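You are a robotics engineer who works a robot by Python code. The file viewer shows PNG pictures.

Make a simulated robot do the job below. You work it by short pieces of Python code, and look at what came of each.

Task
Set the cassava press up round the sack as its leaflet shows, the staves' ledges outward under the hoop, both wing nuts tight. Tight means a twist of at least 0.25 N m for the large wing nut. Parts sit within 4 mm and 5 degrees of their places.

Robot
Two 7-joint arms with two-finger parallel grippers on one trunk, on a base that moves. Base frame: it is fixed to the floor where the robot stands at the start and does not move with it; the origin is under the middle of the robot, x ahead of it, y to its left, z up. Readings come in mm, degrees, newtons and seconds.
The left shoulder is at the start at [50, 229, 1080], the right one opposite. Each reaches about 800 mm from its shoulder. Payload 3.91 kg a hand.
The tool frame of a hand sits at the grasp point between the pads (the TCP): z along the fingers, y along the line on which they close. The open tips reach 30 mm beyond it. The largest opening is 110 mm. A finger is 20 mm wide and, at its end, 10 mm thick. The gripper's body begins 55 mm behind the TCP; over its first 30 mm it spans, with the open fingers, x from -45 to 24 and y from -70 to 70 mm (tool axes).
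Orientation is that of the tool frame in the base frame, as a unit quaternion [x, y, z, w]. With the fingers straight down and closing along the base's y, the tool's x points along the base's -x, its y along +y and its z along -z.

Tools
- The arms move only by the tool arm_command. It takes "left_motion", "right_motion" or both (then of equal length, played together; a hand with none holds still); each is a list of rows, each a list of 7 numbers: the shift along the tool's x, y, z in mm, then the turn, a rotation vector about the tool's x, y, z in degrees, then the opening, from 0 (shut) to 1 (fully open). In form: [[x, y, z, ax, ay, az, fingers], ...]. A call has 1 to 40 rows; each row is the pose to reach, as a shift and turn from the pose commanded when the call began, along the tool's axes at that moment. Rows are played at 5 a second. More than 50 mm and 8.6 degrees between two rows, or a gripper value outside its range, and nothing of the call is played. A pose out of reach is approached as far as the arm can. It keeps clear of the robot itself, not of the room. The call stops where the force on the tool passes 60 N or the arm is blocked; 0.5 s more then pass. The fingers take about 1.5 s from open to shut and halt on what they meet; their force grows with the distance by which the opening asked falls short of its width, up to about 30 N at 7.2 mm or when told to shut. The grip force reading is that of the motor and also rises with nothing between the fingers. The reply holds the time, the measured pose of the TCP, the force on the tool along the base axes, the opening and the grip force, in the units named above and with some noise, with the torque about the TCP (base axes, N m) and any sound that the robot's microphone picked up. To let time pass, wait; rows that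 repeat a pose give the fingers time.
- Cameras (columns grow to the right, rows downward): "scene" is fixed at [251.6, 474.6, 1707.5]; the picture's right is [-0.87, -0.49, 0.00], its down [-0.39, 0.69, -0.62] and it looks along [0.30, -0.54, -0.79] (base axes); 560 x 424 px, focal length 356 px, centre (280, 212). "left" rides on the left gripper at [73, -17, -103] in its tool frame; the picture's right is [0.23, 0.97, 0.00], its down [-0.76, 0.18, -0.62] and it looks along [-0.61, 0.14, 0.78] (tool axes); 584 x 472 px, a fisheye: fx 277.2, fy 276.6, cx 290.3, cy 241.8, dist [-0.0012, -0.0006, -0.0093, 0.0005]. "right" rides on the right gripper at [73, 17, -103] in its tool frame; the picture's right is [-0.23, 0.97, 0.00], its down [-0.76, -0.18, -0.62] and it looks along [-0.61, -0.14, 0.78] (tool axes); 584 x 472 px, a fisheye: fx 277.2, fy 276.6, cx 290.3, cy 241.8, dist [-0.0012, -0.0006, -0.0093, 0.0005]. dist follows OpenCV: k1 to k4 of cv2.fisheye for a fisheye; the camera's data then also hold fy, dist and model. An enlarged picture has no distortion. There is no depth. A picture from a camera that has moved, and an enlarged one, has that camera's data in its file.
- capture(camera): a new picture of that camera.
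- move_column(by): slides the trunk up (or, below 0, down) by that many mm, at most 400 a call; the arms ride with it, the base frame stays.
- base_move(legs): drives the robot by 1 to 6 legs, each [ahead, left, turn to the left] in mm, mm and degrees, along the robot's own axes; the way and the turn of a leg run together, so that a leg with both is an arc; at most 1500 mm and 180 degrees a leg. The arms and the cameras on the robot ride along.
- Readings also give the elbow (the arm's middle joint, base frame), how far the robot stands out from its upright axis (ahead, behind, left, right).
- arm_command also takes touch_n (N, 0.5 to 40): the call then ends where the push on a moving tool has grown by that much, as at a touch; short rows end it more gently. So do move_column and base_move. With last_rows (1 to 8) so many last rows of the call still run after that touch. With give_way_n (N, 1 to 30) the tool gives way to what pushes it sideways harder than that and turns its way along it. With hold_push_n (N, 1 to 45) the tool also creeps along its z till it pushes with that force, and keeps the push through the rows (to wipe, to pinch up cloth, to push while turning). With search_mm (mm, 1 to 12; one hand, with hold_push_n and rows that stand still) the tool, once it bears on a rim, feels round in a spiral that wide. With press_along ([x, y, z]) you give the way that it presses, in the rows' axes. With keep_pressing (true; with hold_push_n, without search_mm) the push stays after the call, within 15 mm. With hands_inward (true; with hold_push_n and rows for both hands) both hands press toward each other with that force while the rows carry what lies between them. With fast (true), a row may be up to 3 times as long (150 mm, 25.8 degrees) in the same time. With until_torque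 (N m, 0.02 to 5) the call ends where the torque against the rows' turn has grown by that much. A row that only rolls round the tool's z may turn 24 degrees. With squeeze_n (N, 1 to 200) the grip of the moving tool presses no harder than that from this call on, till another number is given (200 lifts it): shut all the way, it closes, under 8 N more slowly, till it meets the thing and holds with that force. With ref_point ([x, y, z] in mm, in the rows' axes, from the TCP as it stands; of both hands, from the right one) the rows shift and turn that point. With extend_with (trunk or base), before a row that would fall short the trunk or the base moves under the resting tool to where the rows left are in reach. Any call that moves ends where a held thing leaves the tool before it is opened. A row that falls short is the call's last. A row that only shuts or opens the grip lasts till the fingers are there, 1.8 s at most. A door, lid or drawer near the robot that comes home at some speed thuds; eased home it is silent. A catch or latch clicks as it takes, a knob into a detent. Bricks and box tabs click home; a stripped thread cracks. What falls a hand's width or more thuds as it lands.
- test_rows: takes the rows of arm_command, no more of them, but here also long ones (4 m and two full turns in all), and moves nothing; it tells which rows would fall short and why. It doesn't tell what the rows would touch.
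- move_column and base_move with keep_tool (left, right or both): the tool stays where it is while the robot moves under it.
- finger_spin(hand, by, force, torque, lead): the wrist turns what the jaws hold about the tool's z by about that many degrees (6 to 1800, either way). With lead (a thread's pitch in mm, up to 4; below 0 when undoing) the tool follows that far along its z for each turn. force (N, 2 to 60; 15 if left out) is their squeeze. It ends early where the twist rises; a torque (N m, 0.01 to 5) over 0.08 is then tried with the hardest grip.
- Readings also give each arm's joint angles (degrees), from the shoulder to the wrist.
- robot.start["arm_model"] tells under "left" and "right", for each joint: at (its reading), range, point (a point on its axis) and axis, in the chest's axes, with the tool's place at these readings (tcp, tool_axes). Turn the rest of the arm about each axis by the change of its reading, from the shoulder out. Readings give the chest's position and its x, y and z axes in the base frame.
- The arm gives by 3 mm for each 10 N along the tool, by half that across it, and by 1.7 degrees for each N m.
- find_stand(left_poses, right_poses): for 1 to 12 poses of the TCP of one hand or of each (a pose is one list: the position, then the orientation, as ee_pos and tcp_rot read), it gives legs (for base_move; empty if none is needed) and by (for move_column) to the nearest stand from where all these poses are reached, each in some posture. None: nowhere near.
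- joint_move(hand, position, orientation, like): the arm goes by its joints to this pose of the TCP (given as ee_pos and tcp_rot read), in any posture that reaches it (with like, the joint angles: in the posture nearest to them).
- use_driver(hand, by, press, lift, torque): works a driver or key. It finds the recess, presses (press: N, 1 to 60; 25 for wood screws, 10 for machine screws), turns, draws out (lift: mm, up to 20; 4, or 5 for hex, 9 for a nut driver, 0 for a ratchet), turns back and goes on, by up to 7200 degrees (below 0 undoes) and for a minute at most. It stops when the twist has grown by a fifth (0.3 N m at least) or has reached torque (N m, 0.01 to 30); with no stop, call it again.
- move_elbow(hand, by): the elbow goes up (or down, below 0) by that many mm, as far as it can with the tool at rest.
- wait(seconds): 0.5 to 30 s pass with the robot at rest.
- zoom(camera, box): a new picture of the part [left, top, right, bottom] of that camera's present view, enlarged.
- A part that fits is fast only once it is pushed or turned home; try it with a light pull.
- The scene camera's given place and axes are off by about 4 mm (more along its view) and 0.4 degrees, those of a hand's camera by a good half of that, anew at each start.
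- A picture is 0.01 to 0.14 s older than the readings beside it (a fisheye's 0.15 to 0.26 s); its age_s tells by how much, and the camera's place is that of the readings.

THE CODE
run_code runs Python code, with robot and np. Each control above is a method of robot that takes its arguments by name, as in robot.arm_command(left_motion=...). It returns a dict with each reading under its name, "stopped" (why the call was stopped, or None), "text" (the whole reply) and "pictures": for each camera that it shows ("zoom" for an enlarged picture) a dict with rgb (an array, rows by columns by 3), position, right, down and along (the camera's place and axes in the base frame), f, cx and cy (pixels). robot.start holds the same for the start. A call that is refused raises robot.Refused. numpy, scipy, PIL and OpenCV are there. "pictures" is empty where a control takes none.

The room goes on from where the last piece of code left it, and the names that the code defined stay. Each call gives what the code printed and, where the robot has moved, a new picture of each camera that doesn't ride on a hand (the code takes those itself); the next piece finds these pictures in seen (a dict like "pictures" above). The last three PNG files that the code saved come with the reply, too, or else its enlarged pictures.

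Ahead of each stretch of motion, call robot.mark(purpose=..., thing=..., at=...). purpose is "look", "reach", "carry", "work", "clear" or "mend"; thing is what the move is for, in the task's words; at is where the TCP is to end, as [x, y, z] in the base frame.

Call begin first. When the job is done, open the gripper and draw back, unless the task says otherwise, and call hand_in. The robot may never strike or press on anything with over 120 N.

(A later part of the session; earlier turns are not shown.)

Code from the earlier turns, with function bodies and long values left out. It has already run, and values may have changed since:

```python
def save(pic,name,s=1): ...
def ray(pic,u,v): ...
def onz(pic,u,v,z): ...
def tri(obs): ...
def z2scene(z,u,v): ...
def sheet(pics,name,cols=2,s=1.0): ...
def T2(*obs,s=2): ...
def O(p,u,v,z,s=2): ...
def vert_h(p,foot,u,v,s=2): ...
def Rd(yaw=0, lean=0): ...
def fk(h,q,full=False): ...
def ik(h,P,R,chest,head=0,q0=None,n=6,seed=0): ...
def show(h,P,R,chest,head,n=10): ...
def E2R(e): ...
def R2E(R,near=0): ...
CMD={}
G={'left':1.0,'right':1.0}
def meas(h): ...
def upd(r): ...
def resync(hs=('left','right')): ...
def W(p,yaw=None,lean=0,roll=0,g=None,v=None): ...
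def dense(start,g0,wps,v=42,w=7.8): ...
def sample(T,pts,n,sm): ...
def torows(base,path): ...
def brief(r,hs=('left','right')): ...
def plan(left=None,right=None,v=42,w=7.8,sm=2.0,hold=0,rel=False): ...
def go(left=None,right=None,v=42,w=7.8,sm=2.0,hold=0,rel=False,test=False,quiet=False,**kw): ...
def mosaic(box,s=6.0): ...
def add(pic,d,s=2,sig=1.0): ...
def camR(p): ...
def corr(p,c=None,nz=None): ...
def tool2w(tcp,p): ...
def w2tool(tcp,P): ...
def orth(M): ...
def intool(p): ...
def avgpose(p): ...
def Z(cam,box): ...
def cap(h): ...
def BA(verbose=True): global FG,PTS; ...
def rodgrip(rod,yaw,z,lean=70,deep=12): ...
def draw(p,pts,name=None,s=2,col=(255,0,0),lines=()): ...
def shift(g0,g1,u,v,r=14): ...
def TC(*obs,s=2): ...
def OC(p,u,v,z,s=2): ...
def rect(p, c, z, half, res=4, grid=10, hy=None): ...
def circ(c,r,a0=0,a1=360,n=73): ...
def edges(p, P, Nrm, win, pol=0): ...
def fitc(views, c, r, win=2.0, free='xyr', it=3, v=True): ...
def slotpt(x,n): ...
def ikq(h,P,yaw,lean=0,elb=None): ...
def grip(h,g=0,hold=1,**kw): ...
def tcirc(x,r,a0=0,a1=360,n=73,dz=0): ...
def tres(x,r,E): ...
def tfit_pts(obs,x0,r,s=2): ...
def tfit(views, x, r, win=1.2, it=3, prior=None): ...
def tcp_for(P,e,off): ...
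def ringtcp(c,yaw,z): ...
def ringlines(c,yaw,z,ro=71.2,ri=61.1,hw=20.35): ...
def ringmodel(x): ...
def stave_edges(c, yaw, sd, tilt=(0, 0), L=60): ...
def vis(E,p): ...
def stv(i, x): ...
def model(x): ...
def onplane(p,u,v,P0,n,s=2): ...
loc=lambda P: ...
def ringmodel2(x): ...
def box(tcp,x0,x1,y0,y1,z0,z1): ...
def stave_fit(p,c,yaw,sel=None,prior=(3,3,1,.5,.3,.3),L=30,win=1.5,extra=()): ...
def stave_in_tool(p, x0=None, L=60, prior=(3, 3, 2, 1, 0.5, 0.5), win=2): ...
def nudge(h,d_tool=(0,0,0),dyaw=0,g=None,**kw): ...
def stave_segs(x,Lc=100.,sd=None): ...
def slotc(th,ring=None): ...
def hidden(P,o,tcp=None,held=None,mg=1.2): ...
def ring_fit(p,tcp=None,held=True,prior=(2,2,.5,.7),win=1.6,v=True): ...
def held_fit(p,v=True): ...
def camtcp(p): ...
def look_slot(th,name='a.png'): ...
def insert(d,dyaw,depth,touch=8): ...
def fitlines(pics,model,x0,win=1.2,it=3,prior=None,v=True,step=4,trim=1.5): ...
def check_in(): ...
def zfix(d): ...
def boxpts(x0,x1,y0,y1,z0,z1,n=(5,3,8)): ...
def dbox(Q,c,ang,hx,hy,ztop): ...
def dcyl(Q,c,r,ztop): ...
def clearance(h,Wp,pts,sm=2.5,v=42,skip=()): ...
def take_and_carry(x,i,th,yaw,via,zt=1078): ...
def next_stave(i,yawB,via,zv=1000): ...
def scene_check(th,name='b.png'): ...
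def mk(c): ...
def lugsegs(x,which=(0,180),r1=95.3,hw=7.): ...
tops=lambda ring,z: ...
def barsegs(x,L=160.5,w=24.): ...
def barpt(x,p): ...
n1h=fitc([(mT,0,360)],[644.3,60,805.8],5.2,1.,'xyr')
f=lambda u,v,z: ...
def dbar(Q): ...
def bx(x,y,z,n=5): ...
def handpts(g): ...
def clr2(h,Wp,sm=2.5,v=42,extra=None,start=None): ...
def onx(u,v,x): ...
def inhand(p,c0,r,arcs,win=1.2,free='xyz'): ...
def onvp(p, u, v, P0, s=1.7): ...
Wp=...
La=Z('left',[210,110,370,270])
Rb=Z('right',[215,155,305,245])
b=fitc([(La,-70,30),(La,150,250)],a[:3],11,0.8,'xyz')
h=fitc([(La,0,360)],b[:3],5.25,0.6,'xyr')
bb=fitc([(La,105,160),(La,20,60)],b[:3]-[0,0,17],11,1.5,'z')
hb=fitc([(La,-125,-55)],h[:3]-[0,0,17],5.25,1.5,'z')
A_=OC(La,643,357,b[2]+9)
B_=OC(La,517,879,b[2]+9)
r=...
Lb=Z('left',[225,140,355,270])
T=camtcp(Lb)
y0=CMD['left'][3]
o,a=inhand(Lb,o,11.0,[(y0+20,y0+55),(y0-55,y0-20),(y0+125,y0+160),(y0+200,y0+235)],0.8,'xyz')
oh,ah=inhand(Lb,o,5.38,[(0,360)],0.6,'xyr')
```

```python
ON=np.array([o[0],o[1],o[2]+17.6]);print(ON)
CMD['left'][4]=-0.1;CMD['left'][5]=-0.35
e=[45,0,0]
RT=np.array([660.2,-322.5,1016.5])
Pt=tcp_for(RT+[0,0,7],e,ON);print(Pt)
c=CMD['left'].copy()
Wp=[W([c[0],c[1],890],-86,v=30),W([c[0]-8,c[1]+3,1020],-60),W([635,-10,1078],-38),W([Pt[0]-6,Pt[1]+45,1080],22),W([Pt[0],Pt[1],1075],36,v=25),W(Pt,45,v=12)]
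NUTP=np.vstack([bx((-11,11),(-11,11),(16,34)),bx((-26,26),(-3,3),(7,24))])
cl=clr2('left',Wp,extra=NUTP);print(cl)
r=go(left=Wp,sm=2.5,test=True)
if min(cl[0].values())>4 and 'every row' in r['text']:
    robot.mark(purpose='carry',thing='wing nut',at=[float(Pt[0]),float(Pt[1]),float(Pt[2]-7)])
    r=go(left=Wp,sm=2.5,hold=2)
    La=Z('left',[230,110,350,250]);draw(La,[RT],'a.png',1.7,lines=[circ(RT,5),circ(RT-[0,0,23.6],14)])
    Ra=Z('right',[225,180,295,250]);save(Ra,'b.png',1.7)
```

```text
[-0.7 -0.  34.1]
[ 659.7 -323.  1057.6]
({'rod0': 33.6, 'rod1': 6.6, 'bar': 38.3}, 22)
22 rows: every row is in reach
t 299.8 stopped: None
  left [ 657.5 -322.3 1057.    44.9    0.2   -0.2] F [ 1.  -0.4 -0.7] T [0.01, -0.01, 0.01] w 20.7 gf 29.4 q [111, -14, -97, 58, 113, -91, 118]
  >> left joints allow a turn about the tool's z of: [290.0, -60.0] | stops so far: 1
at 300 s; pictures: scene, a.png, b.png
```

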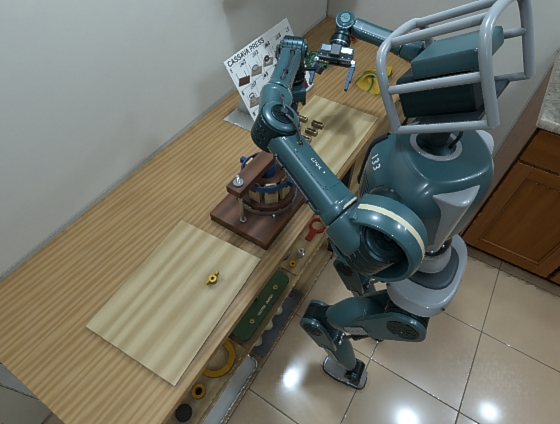

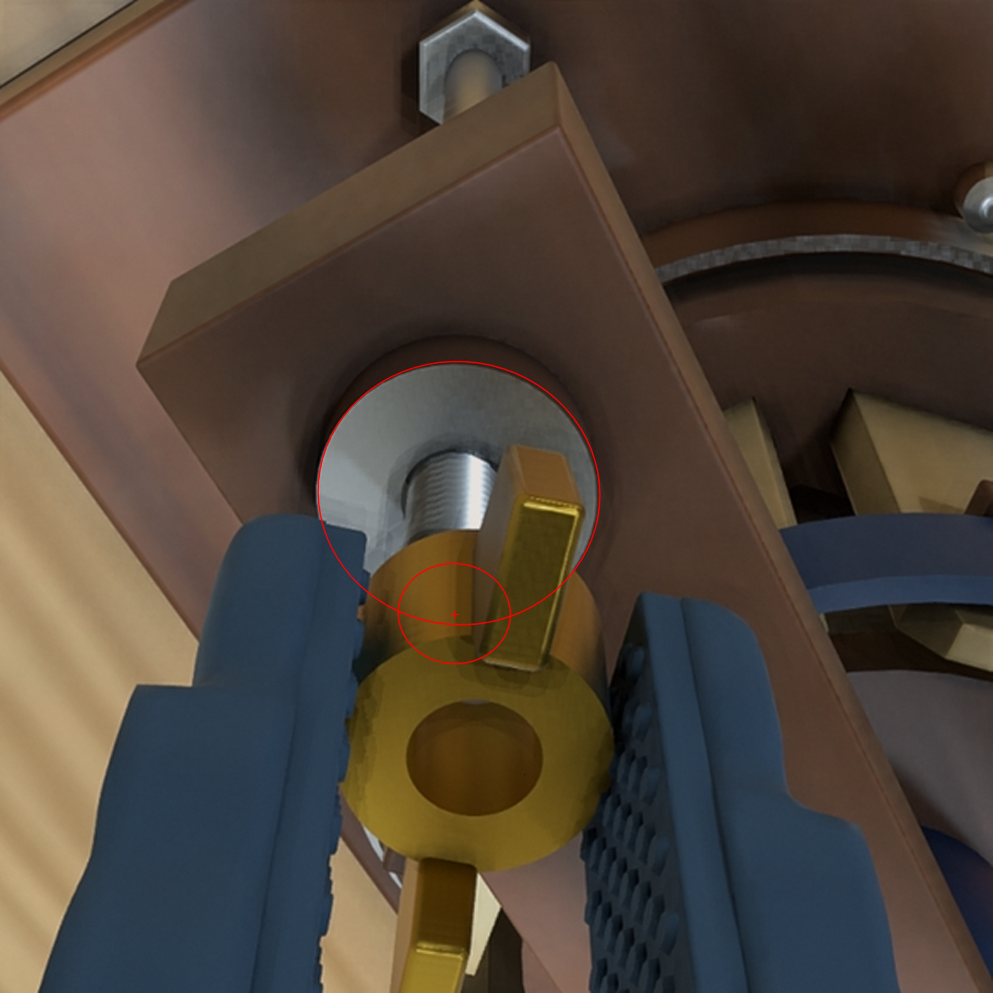

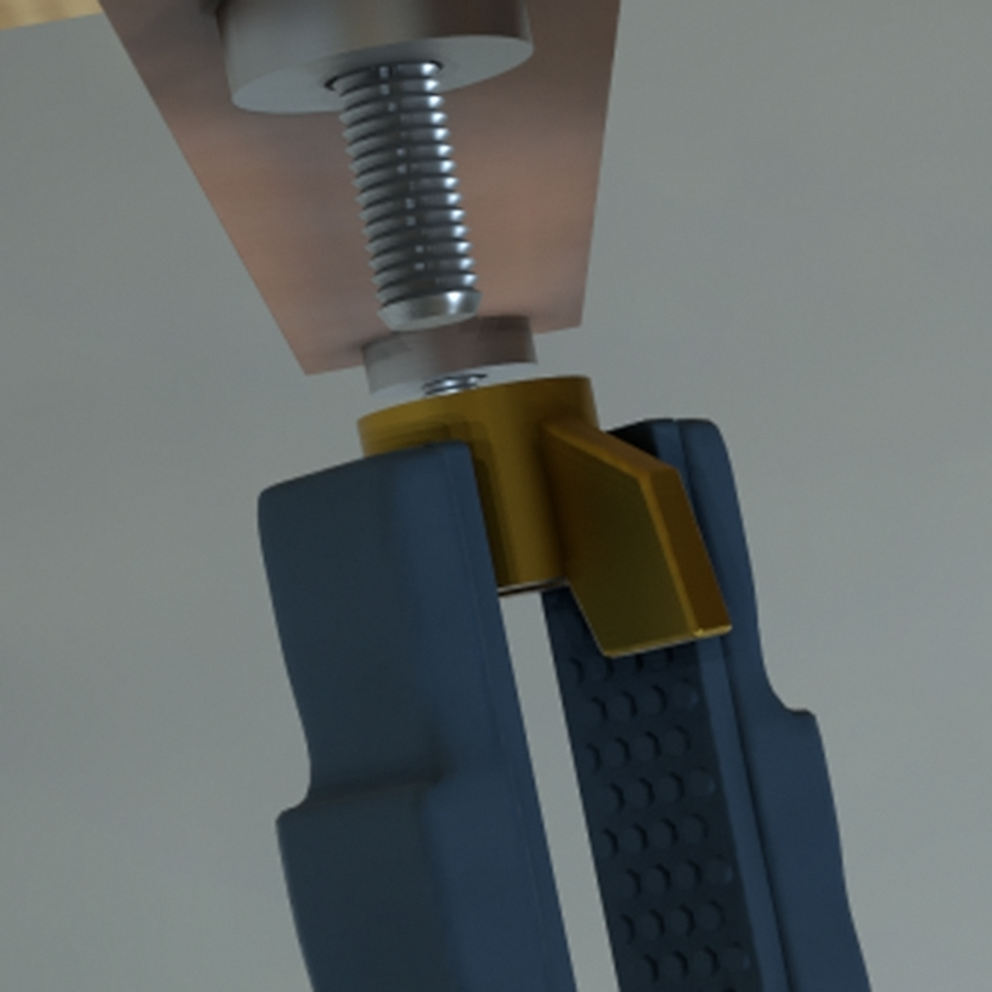

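```python
for nm,uv in dict(rl0=(338,92),rr0=(441,70),rl1=(377,310),rr1=(481,297),tipc=(432,322),nlb=(359,422),nrb=(590,380),nlb2=(363,450),nrb2=(598,425)).items():
    a,t=onvp(Ra,*uv,RT);print(nm,a.round(2))
print(t)
y0=45
o,a=inhand(La,[-0.7,0,16.5],11.0,[(y0+20,y0+55),(y0-55,y0-20),(y0+125,y0+160),(y0+200,y0+235)],0.8,'xyz');print('nut top',o,a)
oh,ah=inhand(La,o,5.38,[(0,360)],0.6,'xyr');print('hole',oh,ah)
wa=fitc([(La,y0+100,y0+260)],RT-[0,0,23.6],14.0,0.8,'xyz')
wb=fitc([(La,y0+100,y0+260)],RT-[0,0,23.6],14.0,0.8,'xy')
for nm,uv in dict(l=(408,520),l2=(410,535)).items():
    b,t2=onvp(La,*uv,a[:3]);print(nm,b.round(2))
print(t2, camtcp(La).round(2))
```

```text
rl0 [  5.1 994.1]
rr0 [ -4.5 993.7]
rl1 [   5.5 1014.3]
rr1 [  -4.1 1014.8]
tipc [   0.8 1016.3]
nlb [   9.1 1024.1]
nrb [ -12.5 1024.1]
nlb2 [   9.3 1026.7]
nrb2 [ -12.4 1028.4]
[ 1.  -0.1  0. ]
nut top [-0.6 -0.1 16. ] [ 658.2 -321.9 1040.9   11. ]
hole [-0.6 -0.1 16. ] [ 658.2 -321.8 1040.9    5.4]
circle [660.76, -322.11, 992.04, 14.0] n 40 med 0.01
circle [660.59, -322.38, 992.9, 14.0] n 40 med 0.02
l [  6.9 998.9]
l2 [   6.6 1002.1]
[ 0.8 -0.6  0. ] [ 657.6 -322.2 1056.9   44.9    0.1   -0.2]
at 300 s; pictures: none, as the robot has not moved
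```

```python
ON=np.array([-0.65,-0.05,33.7])
c=CMD['left'].copy();N=tool2w(c,ON)+[2.4,-0.15,-5.7]
e=[90,0,0]
Pt=tcp_for(N,e,ON)
r=go(left=[W(Pt,90)],sm=1,w=8.2,hold=2)
La=Z('left',[230,110,350,250]);draw(La,[RT],'a.png',1.7,lines=[circ(RT,5),circ(RT-[0,0,23.6],14)])
Ra=Z('right',[225,180,295,250]);save(Ra,'b.png',1.7)
y0=90
o,a=inhand(La,[-0.6,0,16.2],11.0,[(y0+20,y0+55),(y0-55,y0-20),(y0+125,y0+160),(y0+200,y0+235)],0.8,'xyz');print('nut top',o,a)
wa=fitc([(La,y0+110,y0+250)],RT-[0,0,23.6],14.0,1.2,'xyz');wa=fitc([(La,y0+110,y0+250)],wa[:3],14.0,0.6,'xyz')
```

```text
t 301.7 stopped: None
  left [ 662.8 -324.3 1053.5   90.     0.1   -0.1] F [-0.5 -0.5 -0.6] T [0.01, 0.01, 0.01] w 20.7 gf 29.9 q [112, -15, -101, 56, 117, -89, 161]
  >> left joints allow a turn about the tool's z of: [330.0, -10.0] | stops so far: 1
nut top [-0.6 -0.1 16. ] [ 662.4 -322.8 1037.    11. ]
circle [661.82, -322.58, 993.21, 14.0] n 35 med 0.01
circle [661.82, -322.58, 993.21, 14.0] n 35 med 0.01
at 302 s; pictures: scene, a.png, b.png
```

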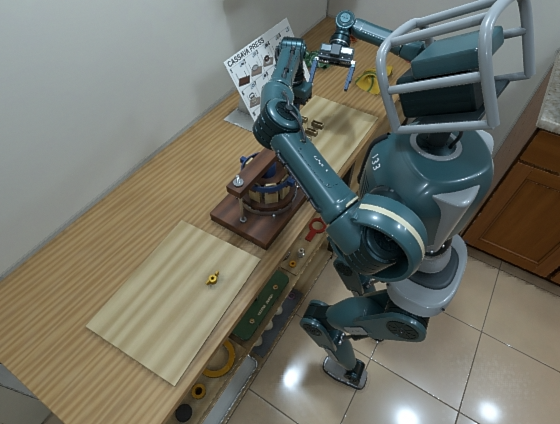

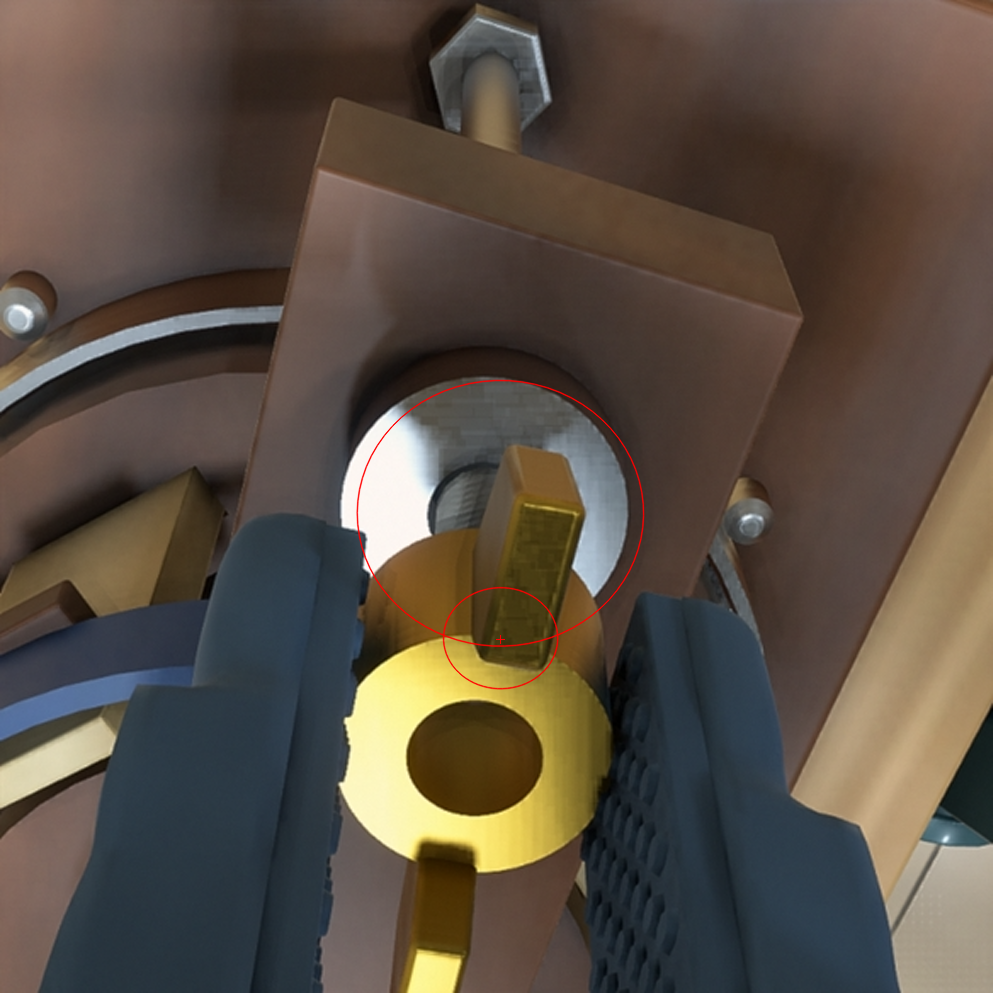

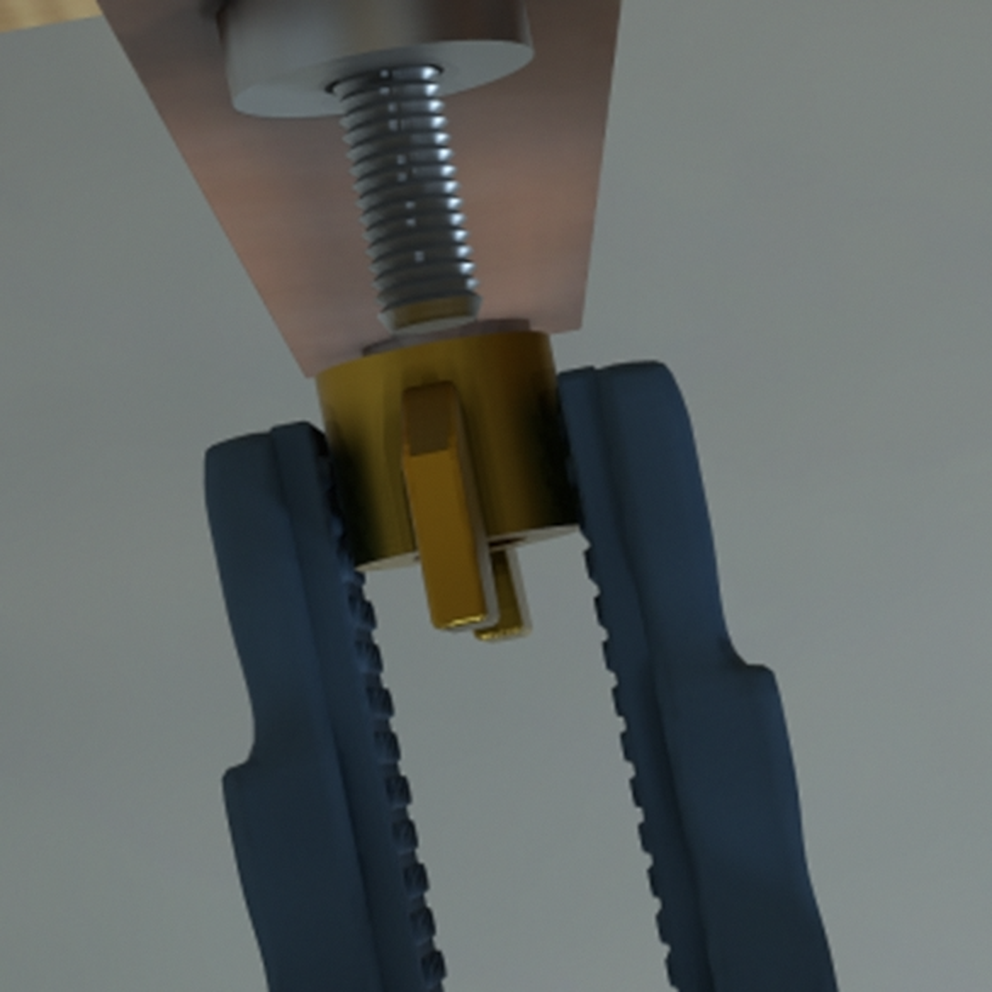

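```python
c=CMD['left'].copy();P=c[:3]+[-0.5,0.2,0]
r=go(left=[W(P-[0,0,2],90,v=1.5),W(P-[0,0,9],90,v=0.9)],sm=1,touch_n=3)
Ra=Z('right',[235,185,285,235]);save(Ra,'b.png',1.7)
La=Z('left',[230,110,350,250]);save(La,'a.png',1.2)
o,a=inhand(La,[-0.6,0,16.2],11.0,[(y0+20,y0+55),(y0-55,y0-20),(y0+125,y0+160),(y0+200,y0+235)],0.8,'xyz');print('nut top',o,a)
wa=fitc([(La,y0+110,y0+250)],RT-[0,0,23.6],14.0,1.6,'xyz');wa=fitc([(La,y0+110,y0+250)],wa[:3],14.0,0.6,'xyz');print('height over washer',a[2]-17.6-wa[2])
```

```text
t 303.8 stopped: stopped in row 8 (left hand): the force on the tool changed by as much as was asked; the commanded pose now lies on the row's line, as far along as the tool got
  left [ 660.1 -323.3 1048.3   90.     0.1   -0.1] F [0.6 0.3 0. ] T [-0.01, 0.07, 0.04] w 20.7 gf 30.3 q [112, -14, -101, 57, 116, -88, 162]
  >> left joints allow a turn about the tool's z of: [330.0, -10.0] | stops so far: 1 | stopped in row 8 (left hand): the force on the tool changed by as much as was asked; the commanded pose now lies on the row's line, as far along as the tool got
nut top [-0.6 -0.1 16. ] [ 661.  -322.7 1032.    11. ]
circle [661.01, -322.83, 992.76, 14.0] n 35 med 0.01
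circle [661.01, -322.83, 992.76, 14.0] n 35 med 0.01
height over washer 21.64016213379034
at 304 s; pictures: scene, b.png, a.png
```

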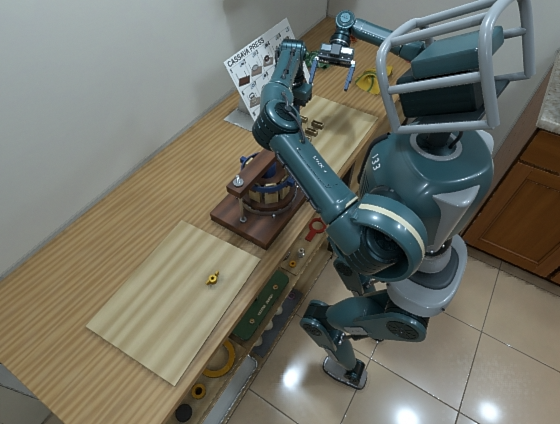

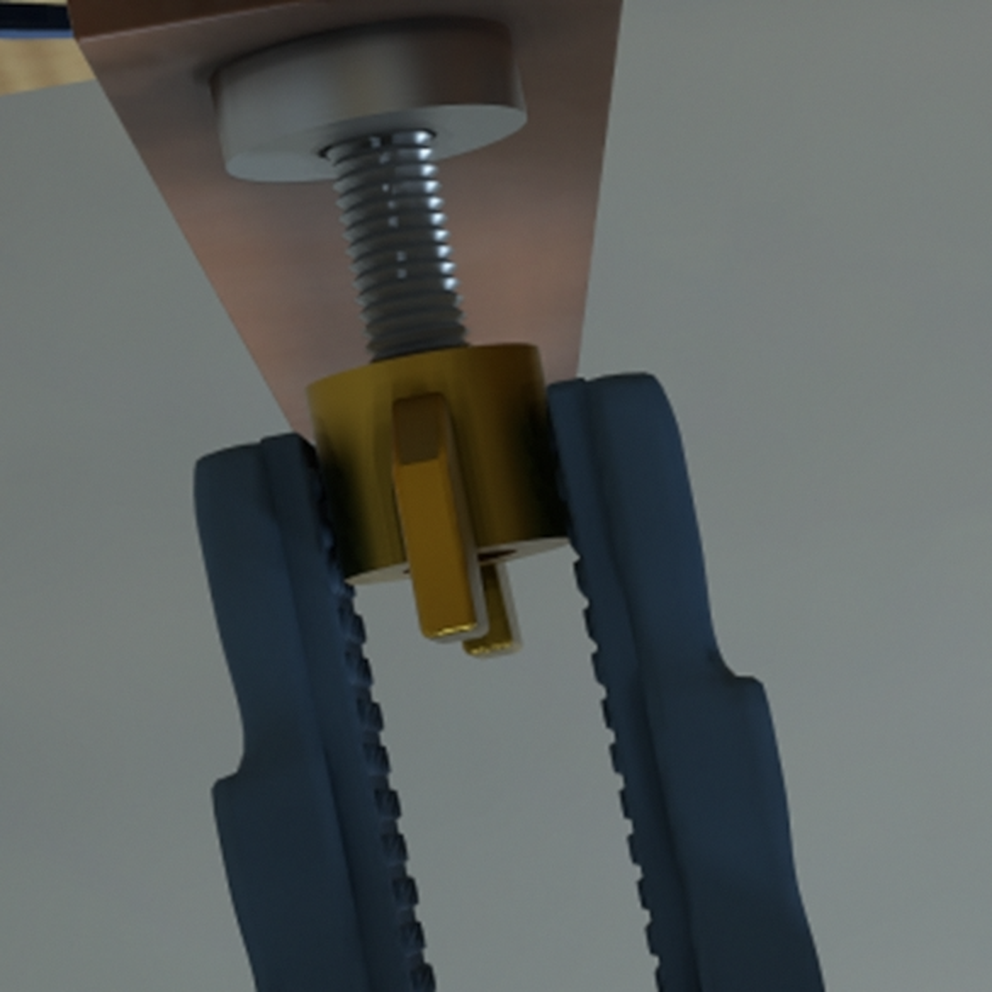

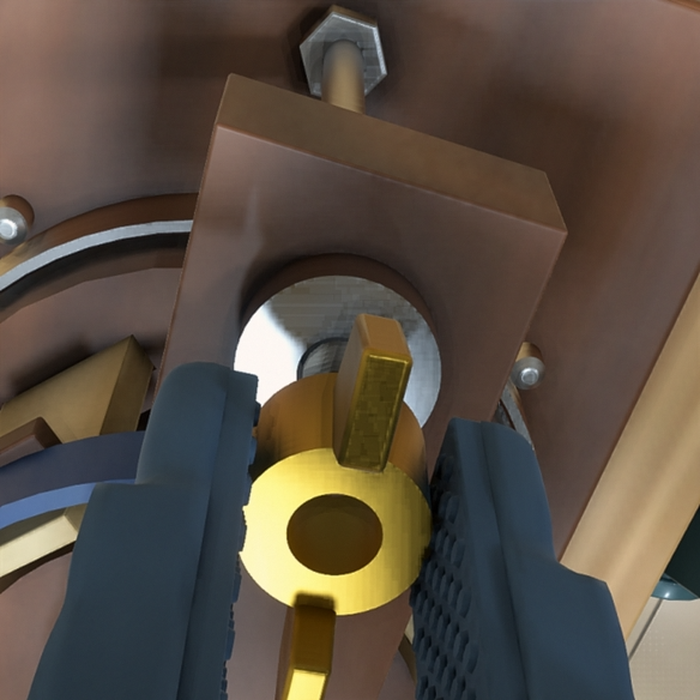

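```python
def nutz(P0,box,s=1.7,name='b.png'):
    p=Z('right',box);save(p,name,s);return p
z0=meas('left')[2]
robot.mark(purpose='work',thing='wing nut',at=[660.2,-323,1046.5])
def roll(h,ang,step=15,g=0,dz=0,**kw):
    n=int(np.ceil(abs(ang)/step));rows=[[0,0,dz*(i+1)/n,0,0,ang*(i+1)/n,g] for i in range(n)]
    y=CMD[h][3]
    r=upd(robot.arm_command(**{h+'_motion':rows},**kw))
    return r
try:
    r=roll('left',324,13.5,hold_push_n=4,ref_point=[-0.6,-0.1,0],until_torque=0.2)
except robot.Refused as ex:
    print('refused',ex)
    r=None
if r:
    brief(r,['left'])
    Ra2=nutz(RT,[235,185,285,235])
```

```text
t 309.1 stopped: None
  left [ 661.5 -323.4 1032.5  125.6   -0.3   -0. ] F [-0.7 -4.1  2.9] T [0.01, 0.04, 0.06] w 20.7 gf 29.6 q [95, -14, -78, 59, 89, -101, -159]
  >> left joints allow a turn about the tool's z of: [10.0, -330.0] | stops so far: 1
at 309 s; pictures: scene, b.png
```

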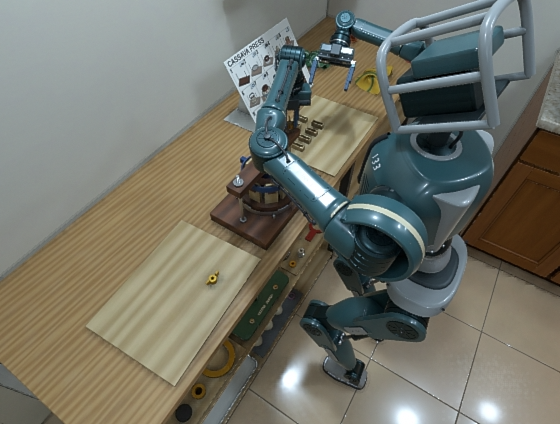

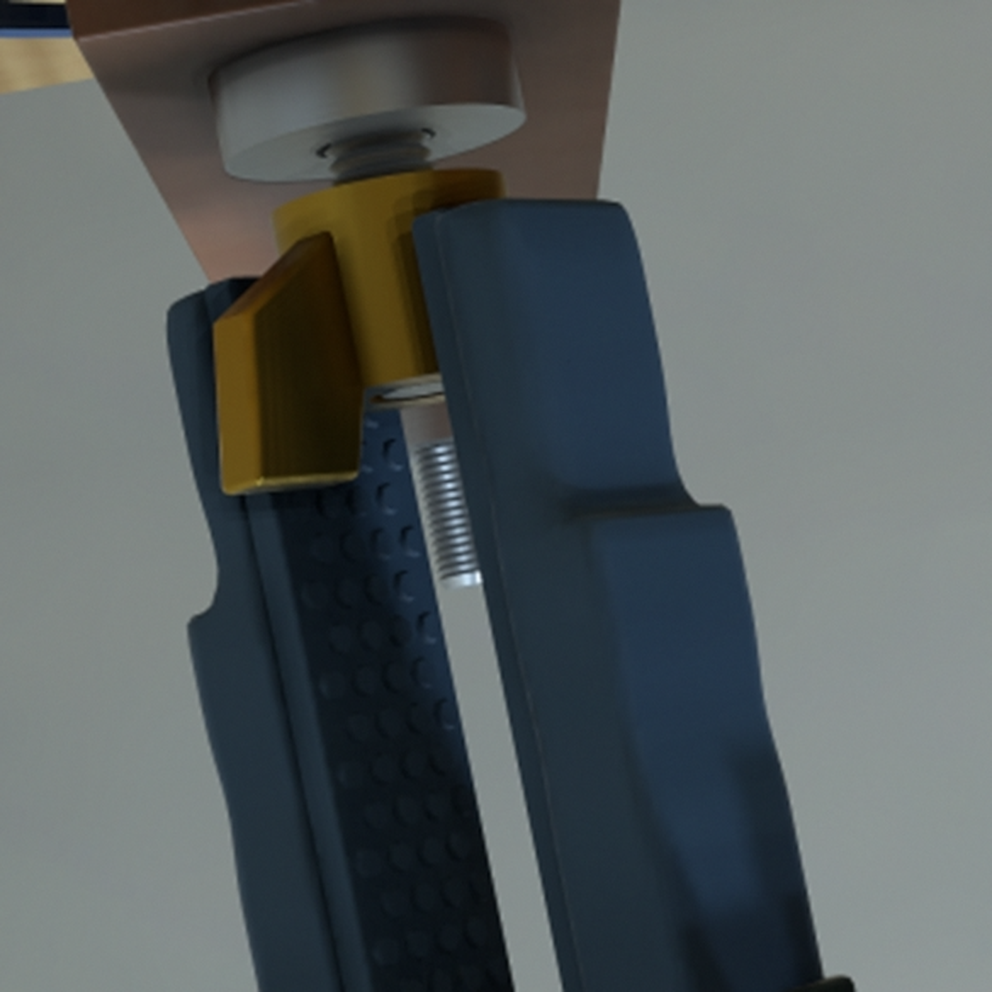

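```python
CMD['left']=meas('left');CMD['left'][3]-=360;print(CMD['left'])
print(r['text'])
for nm,uv in dict(wl_top=(224,168),wr_top=(525,115),wl_bot=(212,80),wr_bot=(511,28),nlb=(274,212),nrb=(500,173),rodl=(330,165),rodr=(432,150)).items():
    a,t=onvp(Ra2,*uv,RT);print(nm,a.round(2))
La=Z('left',[230,110,350,250]);save(La,'a.png',1.7)
y0=125.6
o,a=inhand(La,[-0.6,0,16.2],11.0,[(y0+20,y0+55),(y0-55,y0-20),(y0+125,y0+160),(y0+200,y0+235)],0.8,'xyz');print('nut top',o,a)
```

```text
[ 661.5 -323.4 1032.5 -234.4   -0.3   -0. ]
time: 309.1
left_ee_pos: [661.5, -323.4, 1032.5]
left_tcp_rot: [0.889, -0.457, 0.002, 0.001]
left_force: [-0.7, -4.1, 2.9]
left_ft_torque: [0.01, 0.04, 0.06]
left_width: 20.7
left_grasp_force: 29.6
left_joint angles: [95.4, -14.0, -78.5, 58.6, 89.2, -101.2, -158.9]
left_elbow: [569.2, -40.5, 1160.9]
right_ee_pos: [631.7, -542.2, 1057.6]
right_tcp_rot: [0.68, -0.569, -0.354, -0.296]
right_force: [0.0, 0.5, -0.2]
right_ft_torque: [-0.01, 0.0, -0.02]
right_width: 108.3
right_grasp_force: 0.0
right_joint angles: [85.3, 72.1, -77.0, 77.2, 142.4, -100.9, -87.9]
right_elbow: [361.3, -686.0, 1129.6]
left joints allow a turn about the tool's z of: [10.0, -330.0]
trunk travel left (down, up): [-352.0, 151.0]
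robot x, y, heading: [220.1, -164.7, -2.6]
stands out: [534.0, 295.0, 295.0, 579.0]
chest position: [218.4, -164.0, 1130.6]
chest axes: [[0.9992, -0.0406, 0.0002], [0.0406, 0.9992, 0.0005], [-0.0002, -0.0005, 1.0]]
stops so far: 1
wl_top [ 14.9 993.4]
wr_top [-13.2 993.3]
wl_bot [ 14.4 985.3]
wr_bot [-13.4 985.2]
nlb [ 11.2 998.1]
nrb [ -9.9 998.1]
rodl [  5.3 994.8]
rodr [ -4.1 995. ]
nut top [-0.8 -0.  16.4] [ 661.  -322.3 1016.    11. ]
at 309 s; pictures: a.png
```

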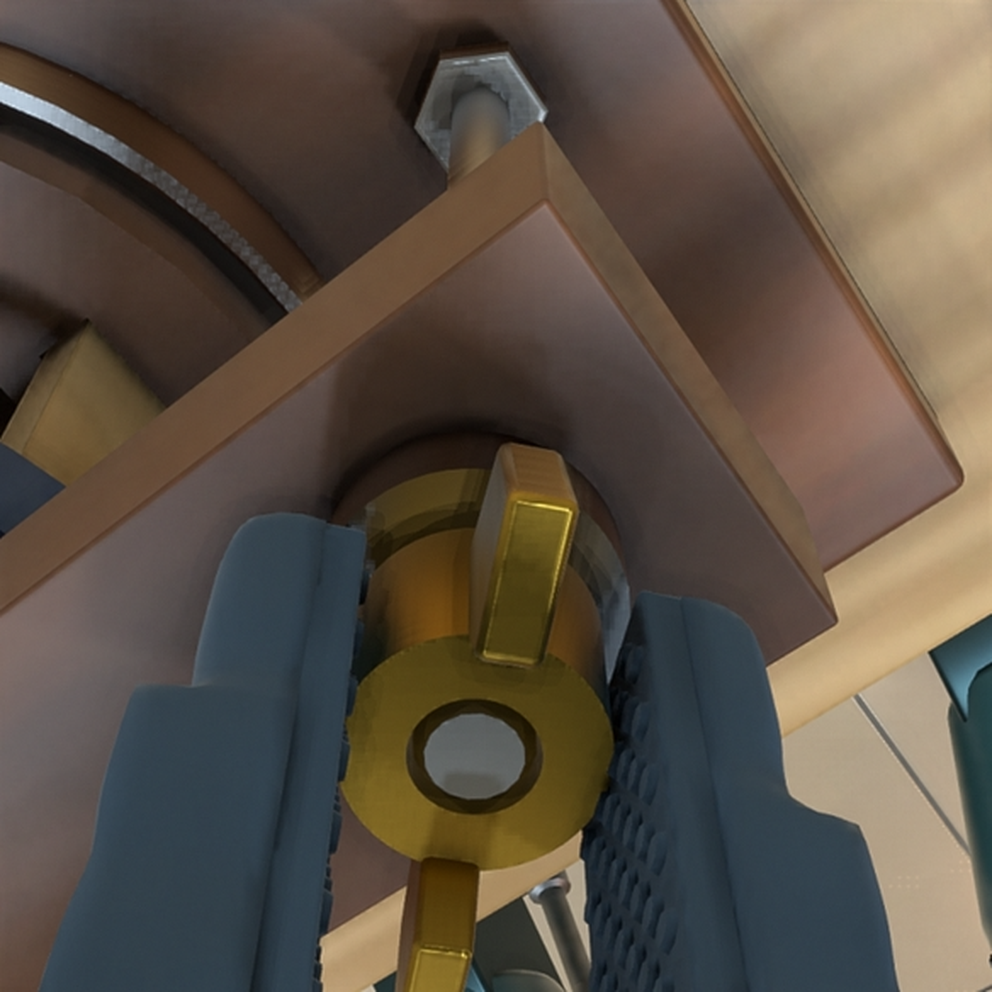

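```python
def back_rows(R,d=(0,0,0),g=0.55,step=23.5):
    rows=[[0,0,0,0,0,0,g],[*d,0,0,-8,g]]
    n=int(np.ceil((R-16)/step))
    rows+=[[*d,0,0,-8-(R-16)*(i+1)/n,g] for i in range(n)]+[[*d,0,0,-R,g]]
    return [[float(x) for x in r_] for r_ in rows]
d=np.array([-0.8,0,0])+E2R(CMD['left'][3:]).inv().apply([0,-0.6,0]);d[2]=0
rows=back_rows(328,d)
t=robot.test_rows(left_motion=rows);print(len(rows),t['text'])
if 'every row' in t['text']:
    robot.mark(purpose='work',thing='wing nut',at=[660.5,-323,1032.5])
    r=upd(robot.arm_command(left_motion=rows));G['left']=0.55;brief(r,['left'])
    CMD['left']=meas('left');CMD['left'][3]=-234.4+328
    Ra3=nutz(RT,[235,185,285,235])
    La=Z('left',[230,120,350,260]);save(La,'a.png',1.7)
```

```text
17 every row is in reach
t 314.2 stopped: None
  left [ 662.1 -322.2 1030.7 -265.7    0.1   -0.2] F [-0.6  0.1  0.3] T [-0.01, -0.01, 0.01] w 60.2 gf 0.1 q [96, -14, -81, 59, 91, -100, 170]
  >> left joints allow a turn about the tool's z of: [340.0, 0.0] | stops so far: 1
at 314 s; pictures: scene, b.png, a.png
```

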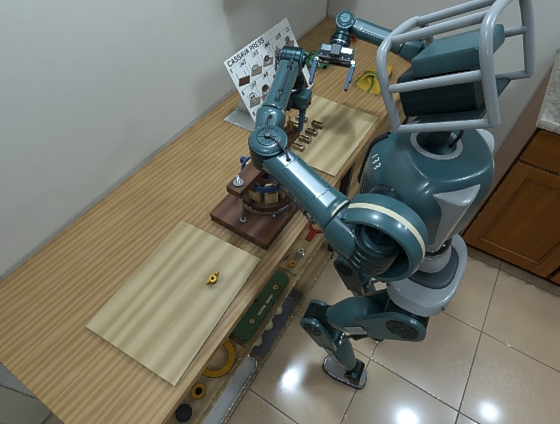

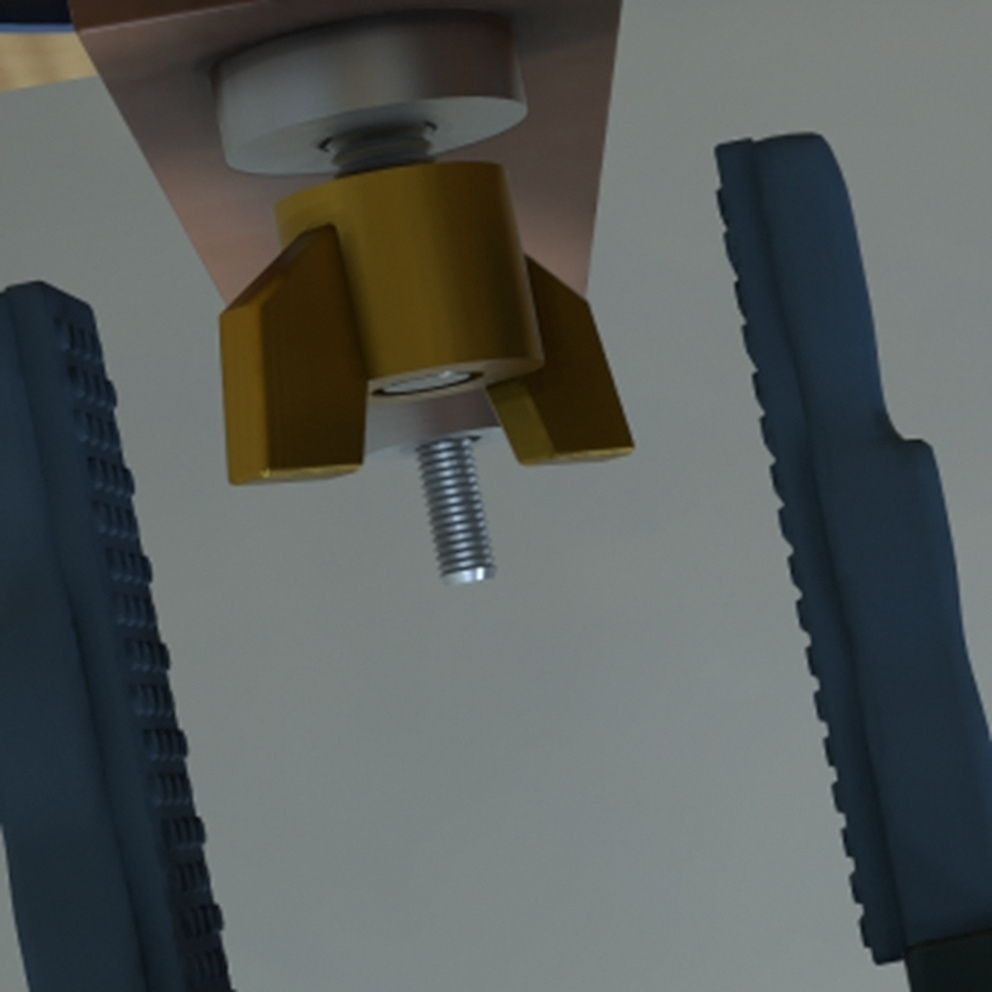

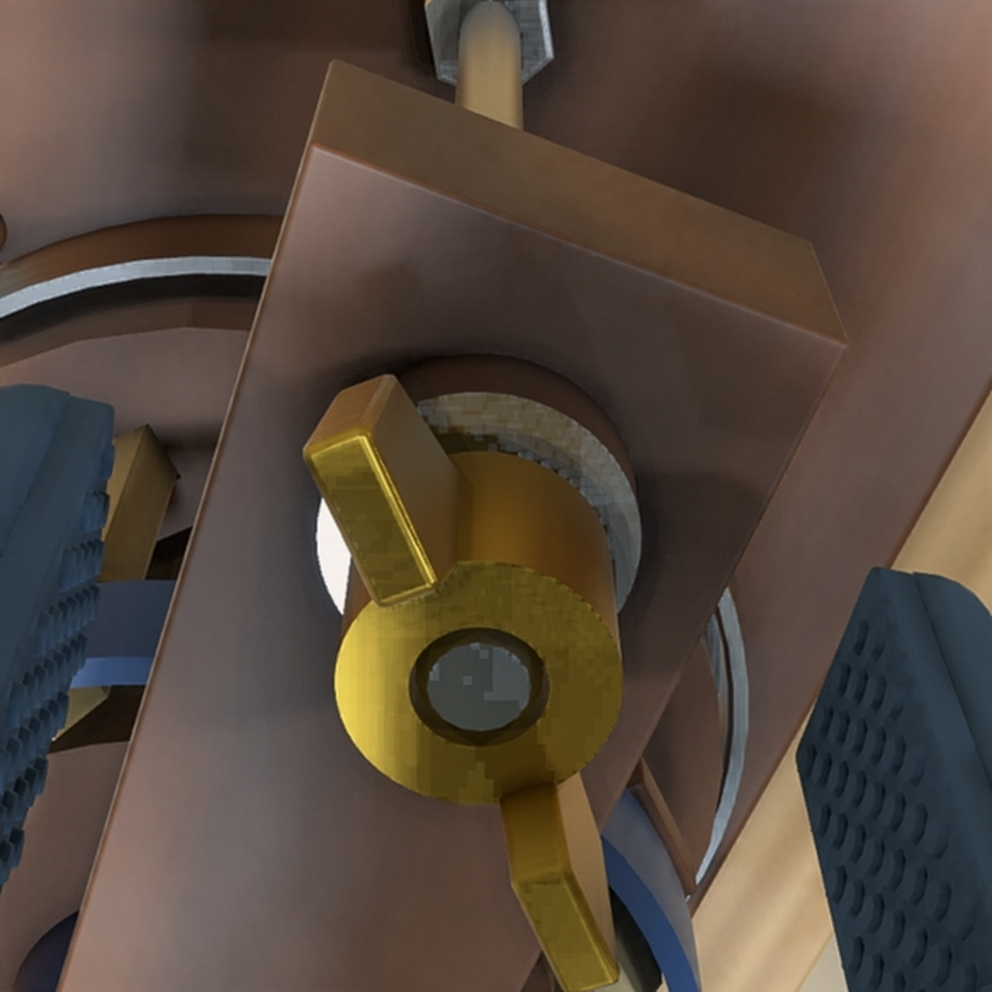

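```python
def nutin(La,c0=(0,0,14.5)):
    y0=camtcp(La)[3]
    o,a=inhand(La,c0,5.38,[(0,360)],1.5,'xy')
    o,a=inhand(La,o,11.0,[(y0+50,y0+130),(y0+230,y0+310)],1.2,'xyz')
    o,a=inhand(La,o,11.0,[(y0+50,y0+130),(y0+230,y0+310)],0.5,'xyz');return o
o=nutin(La);print(o)
def gapR(p,show=True):
    pass
d=[float(o[0]),float(o[1]),0]
r=upd(robot.arm_command(left_motion=[[d[0],d[1],0,0,0,0,0.3],[d[0],d[1],0,0,0,0,0],[d[0],d[1],0,0,0,0,0]]));G['left']=0;brief(r,['left'])
```

```text
[ 0.4  0.1 14.7]
t 315.6 stopped: None
  left [ 662.2 -322.7 1029.3   94.1    0.1   -0.1] F [-1.8 -0.7 -0.3] T [0.01, 0.08, 0.01] w 20.5 gf 29.8 q [96, -14, -81, 59, 91, -100, 170]
  >> left joints allow a turn about the tool's z of: [340.0, 0.0] | stops so far: 1
at 316 s; pictures: scene
```

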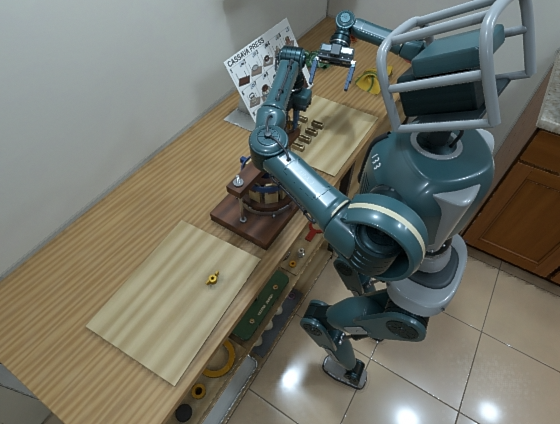

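```python
r=roll('left',335,21,hold_push_n=3,until_torque=0.15)
brief(r,['left'])
CMD['left']=meas('left')
Ra4=nutz(RT,[235,185,285,235])
```

```text
t 319.4 stopped: None
  left [ 661.1 -320.6 1029.5  119.1   -0.1    0.1] F [ 0.3 -1.1  2.3] T [0.0, 0.0, 0.04] w 20.5 gf 30.1 q [92, -14, -75, 59, 84, -103, -165]
  >> left joints allow a turn about the tool's z of: [0.0, -340.0] | stops so far: 1
at 319 s; pictures: scene, b.png
```

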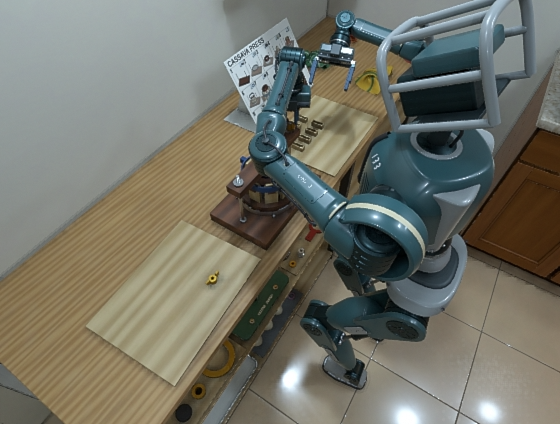

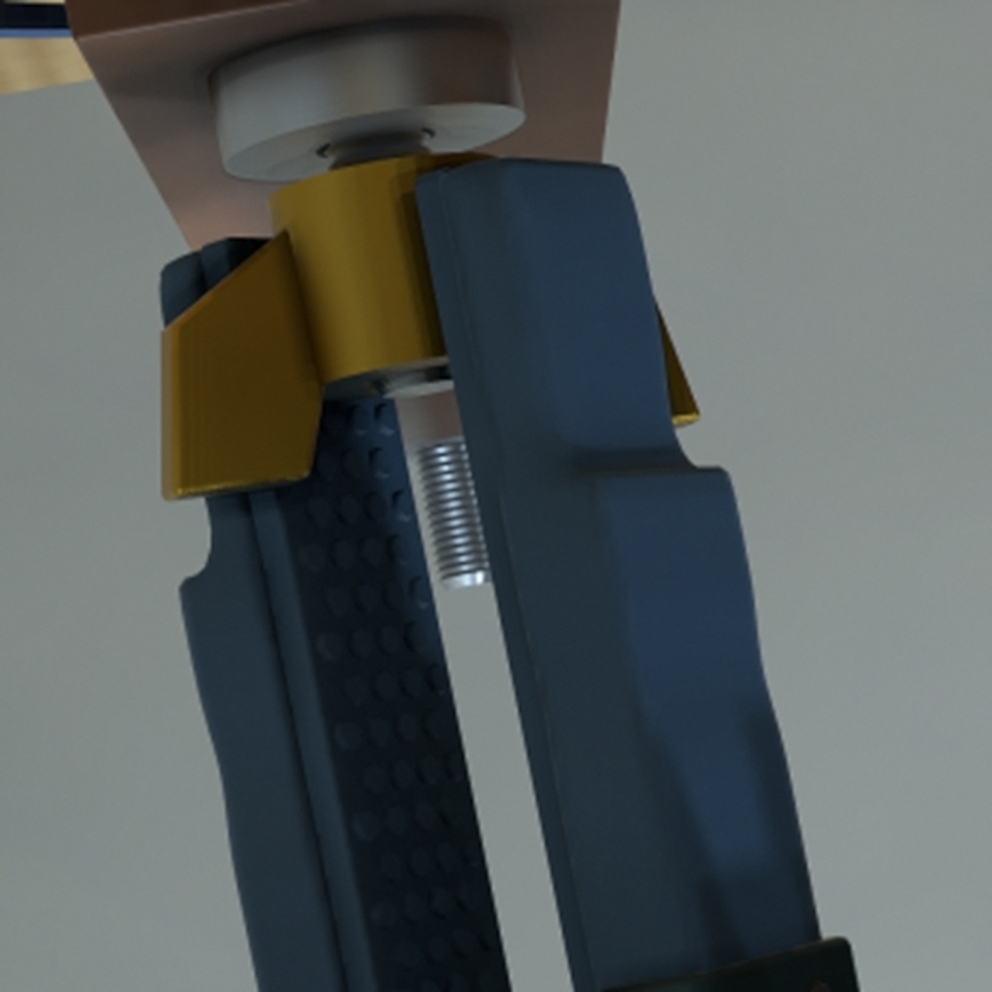

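```python
def regrip(R,d=(0,0,0),g=0.55):
    rows=back_rows(R,d,g);last=rows[-1][:6]
    rows+=[last+[0.0]]
    t=robot.test_rows(left_motion=rows)
    assert 'every row' in t['text'],t['text']
    r=upd(robot.arm_command(left_motion=rows));G['left']=0;brief(r,['left']);return r
def stroke(A,step=22,tq=0.15,**kw):
    r=roll('left',A,step,dz=1.5*A/360,until_torque=tq,**kw);brief(r,['left']);return r
robot.mark(purpose='work',thing='wing nut',at=[661,-322,1029.5])
r=regrip(242,(0,0,-3.3))
La=Z('left',[230,120,350,260]);save(La,'a.png',1.2)
if not r['stopped']:
    r=stroke(242)
Ra5=nutz(RT,[235,185,285,235])
```

```text
t 323.9 stopped: None
  left [ 661.7 -322.6 1031.4    0.9    0.1    0.1] F [0.2 1.  0.2] T [0.03, -0.01, -0.01] w 20.3 gf 29.7 q [94, -14, -77, 58, 86, -103, 76]
  >> left joints allow a turn about the tool's z of: [240.0, -90.0] | stops so far: 1
t 326.6 stopped: None
  left [ 659.5 -321.7 1030.2  119.1    0.1   -0.1] F [-1.6  1.6 -0.2] T [0.18, 0.06, 0.05] w 19.9 gf 29.7 q [95, -14, -78, 59, 89, -102, -166]
  >> left joints allow a turn about the tool's z of: [0.0, -340.0] | stops so far: 1
at 327 s; pictures: scene, a.png, b.png
```

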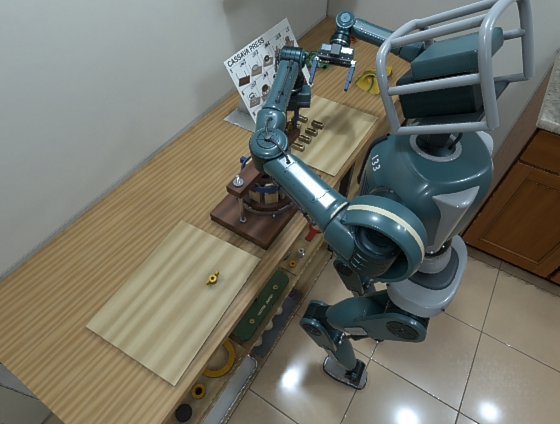

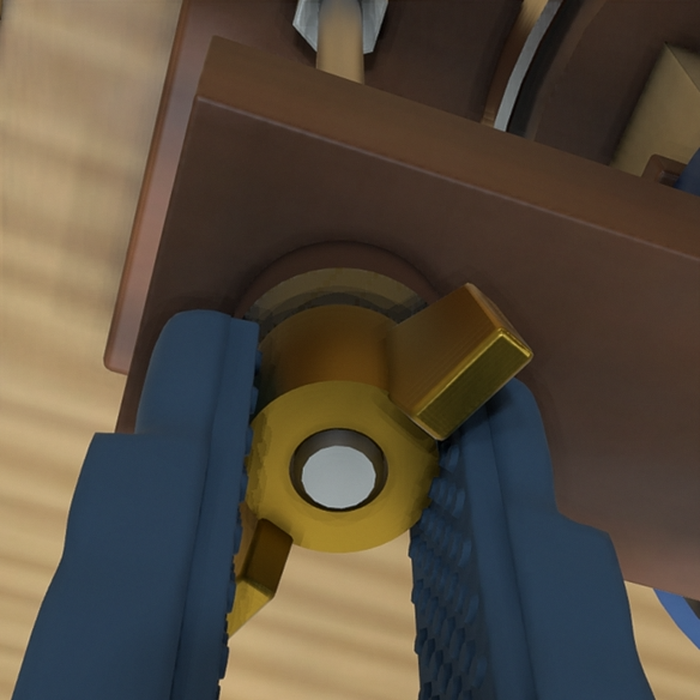

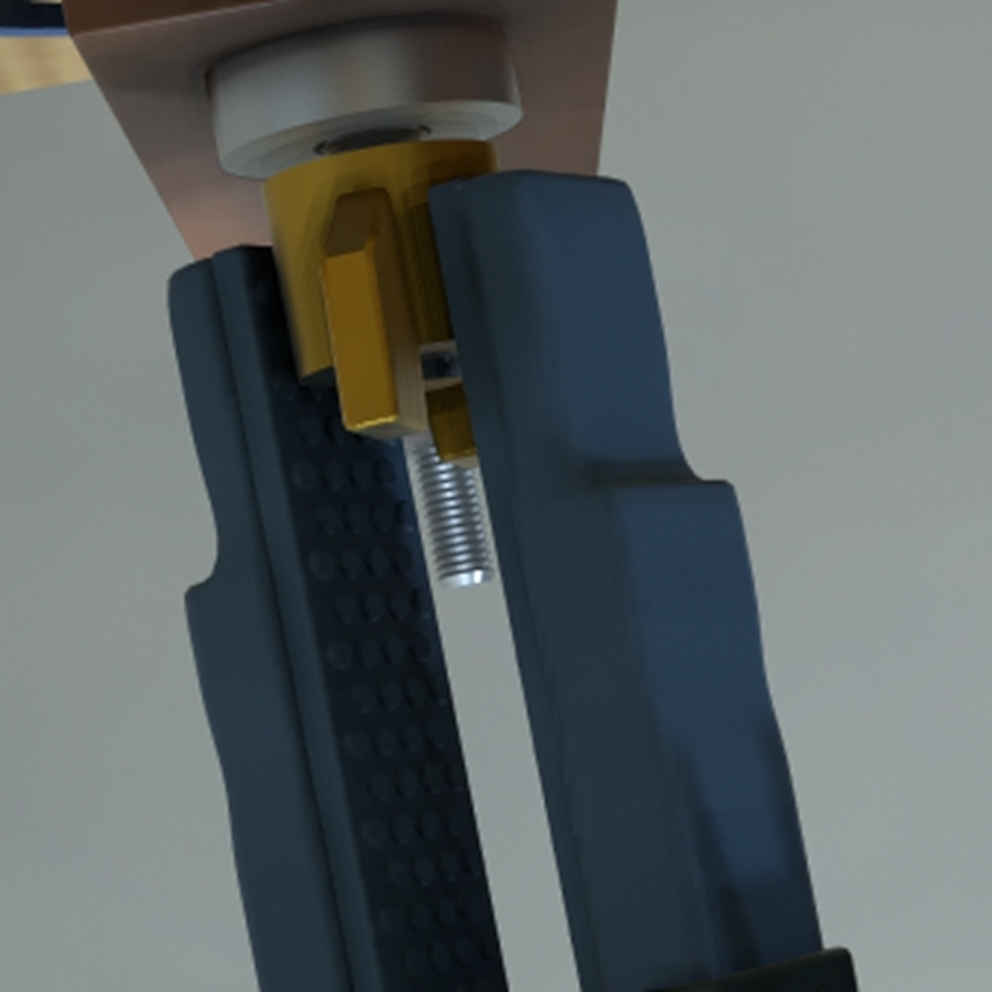

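```python
CMD['left']=meas('left')
r=regrip(335,(0,0,0))
if not r['stopped']:
    r=stroke(335)
Ra6=Z('right',[238,188,280,222]);save(Ra6,'b.png',1.7)
La=Z('left',[230,120,350,260]);save(La,'a.png',1.2)
```

```text
t 331.9 stopped: None
  left [ 661.1 -323.6 1030.1   94.1    0.2   -0.1] F [ 0.1  0.7 -0.6] T [0.02, 0.01, 0.0] w 21.1 gf 29.9 q [96, -14, -80, 59, 91, -100, 170]
  >> left joints allow a turn about the tool's z of: [340.0, 0.0] | stops so far: 1
t 335.6 stopped: None
  left [ 660.9 -321.9 1028.9  119.3   -0.    -0.2] F [-1.  -1.   0.2] T [0.03, 0.03, -0.01] w 20.9 gf 30.0 q [96, -14, -79, 59, 90, -101, -165]
  >> left joints allow a turn about the tool's z of: [0.0, -330.0] | stops so far: 1
at 336 s; pictures: scene, b.png, a.png
```

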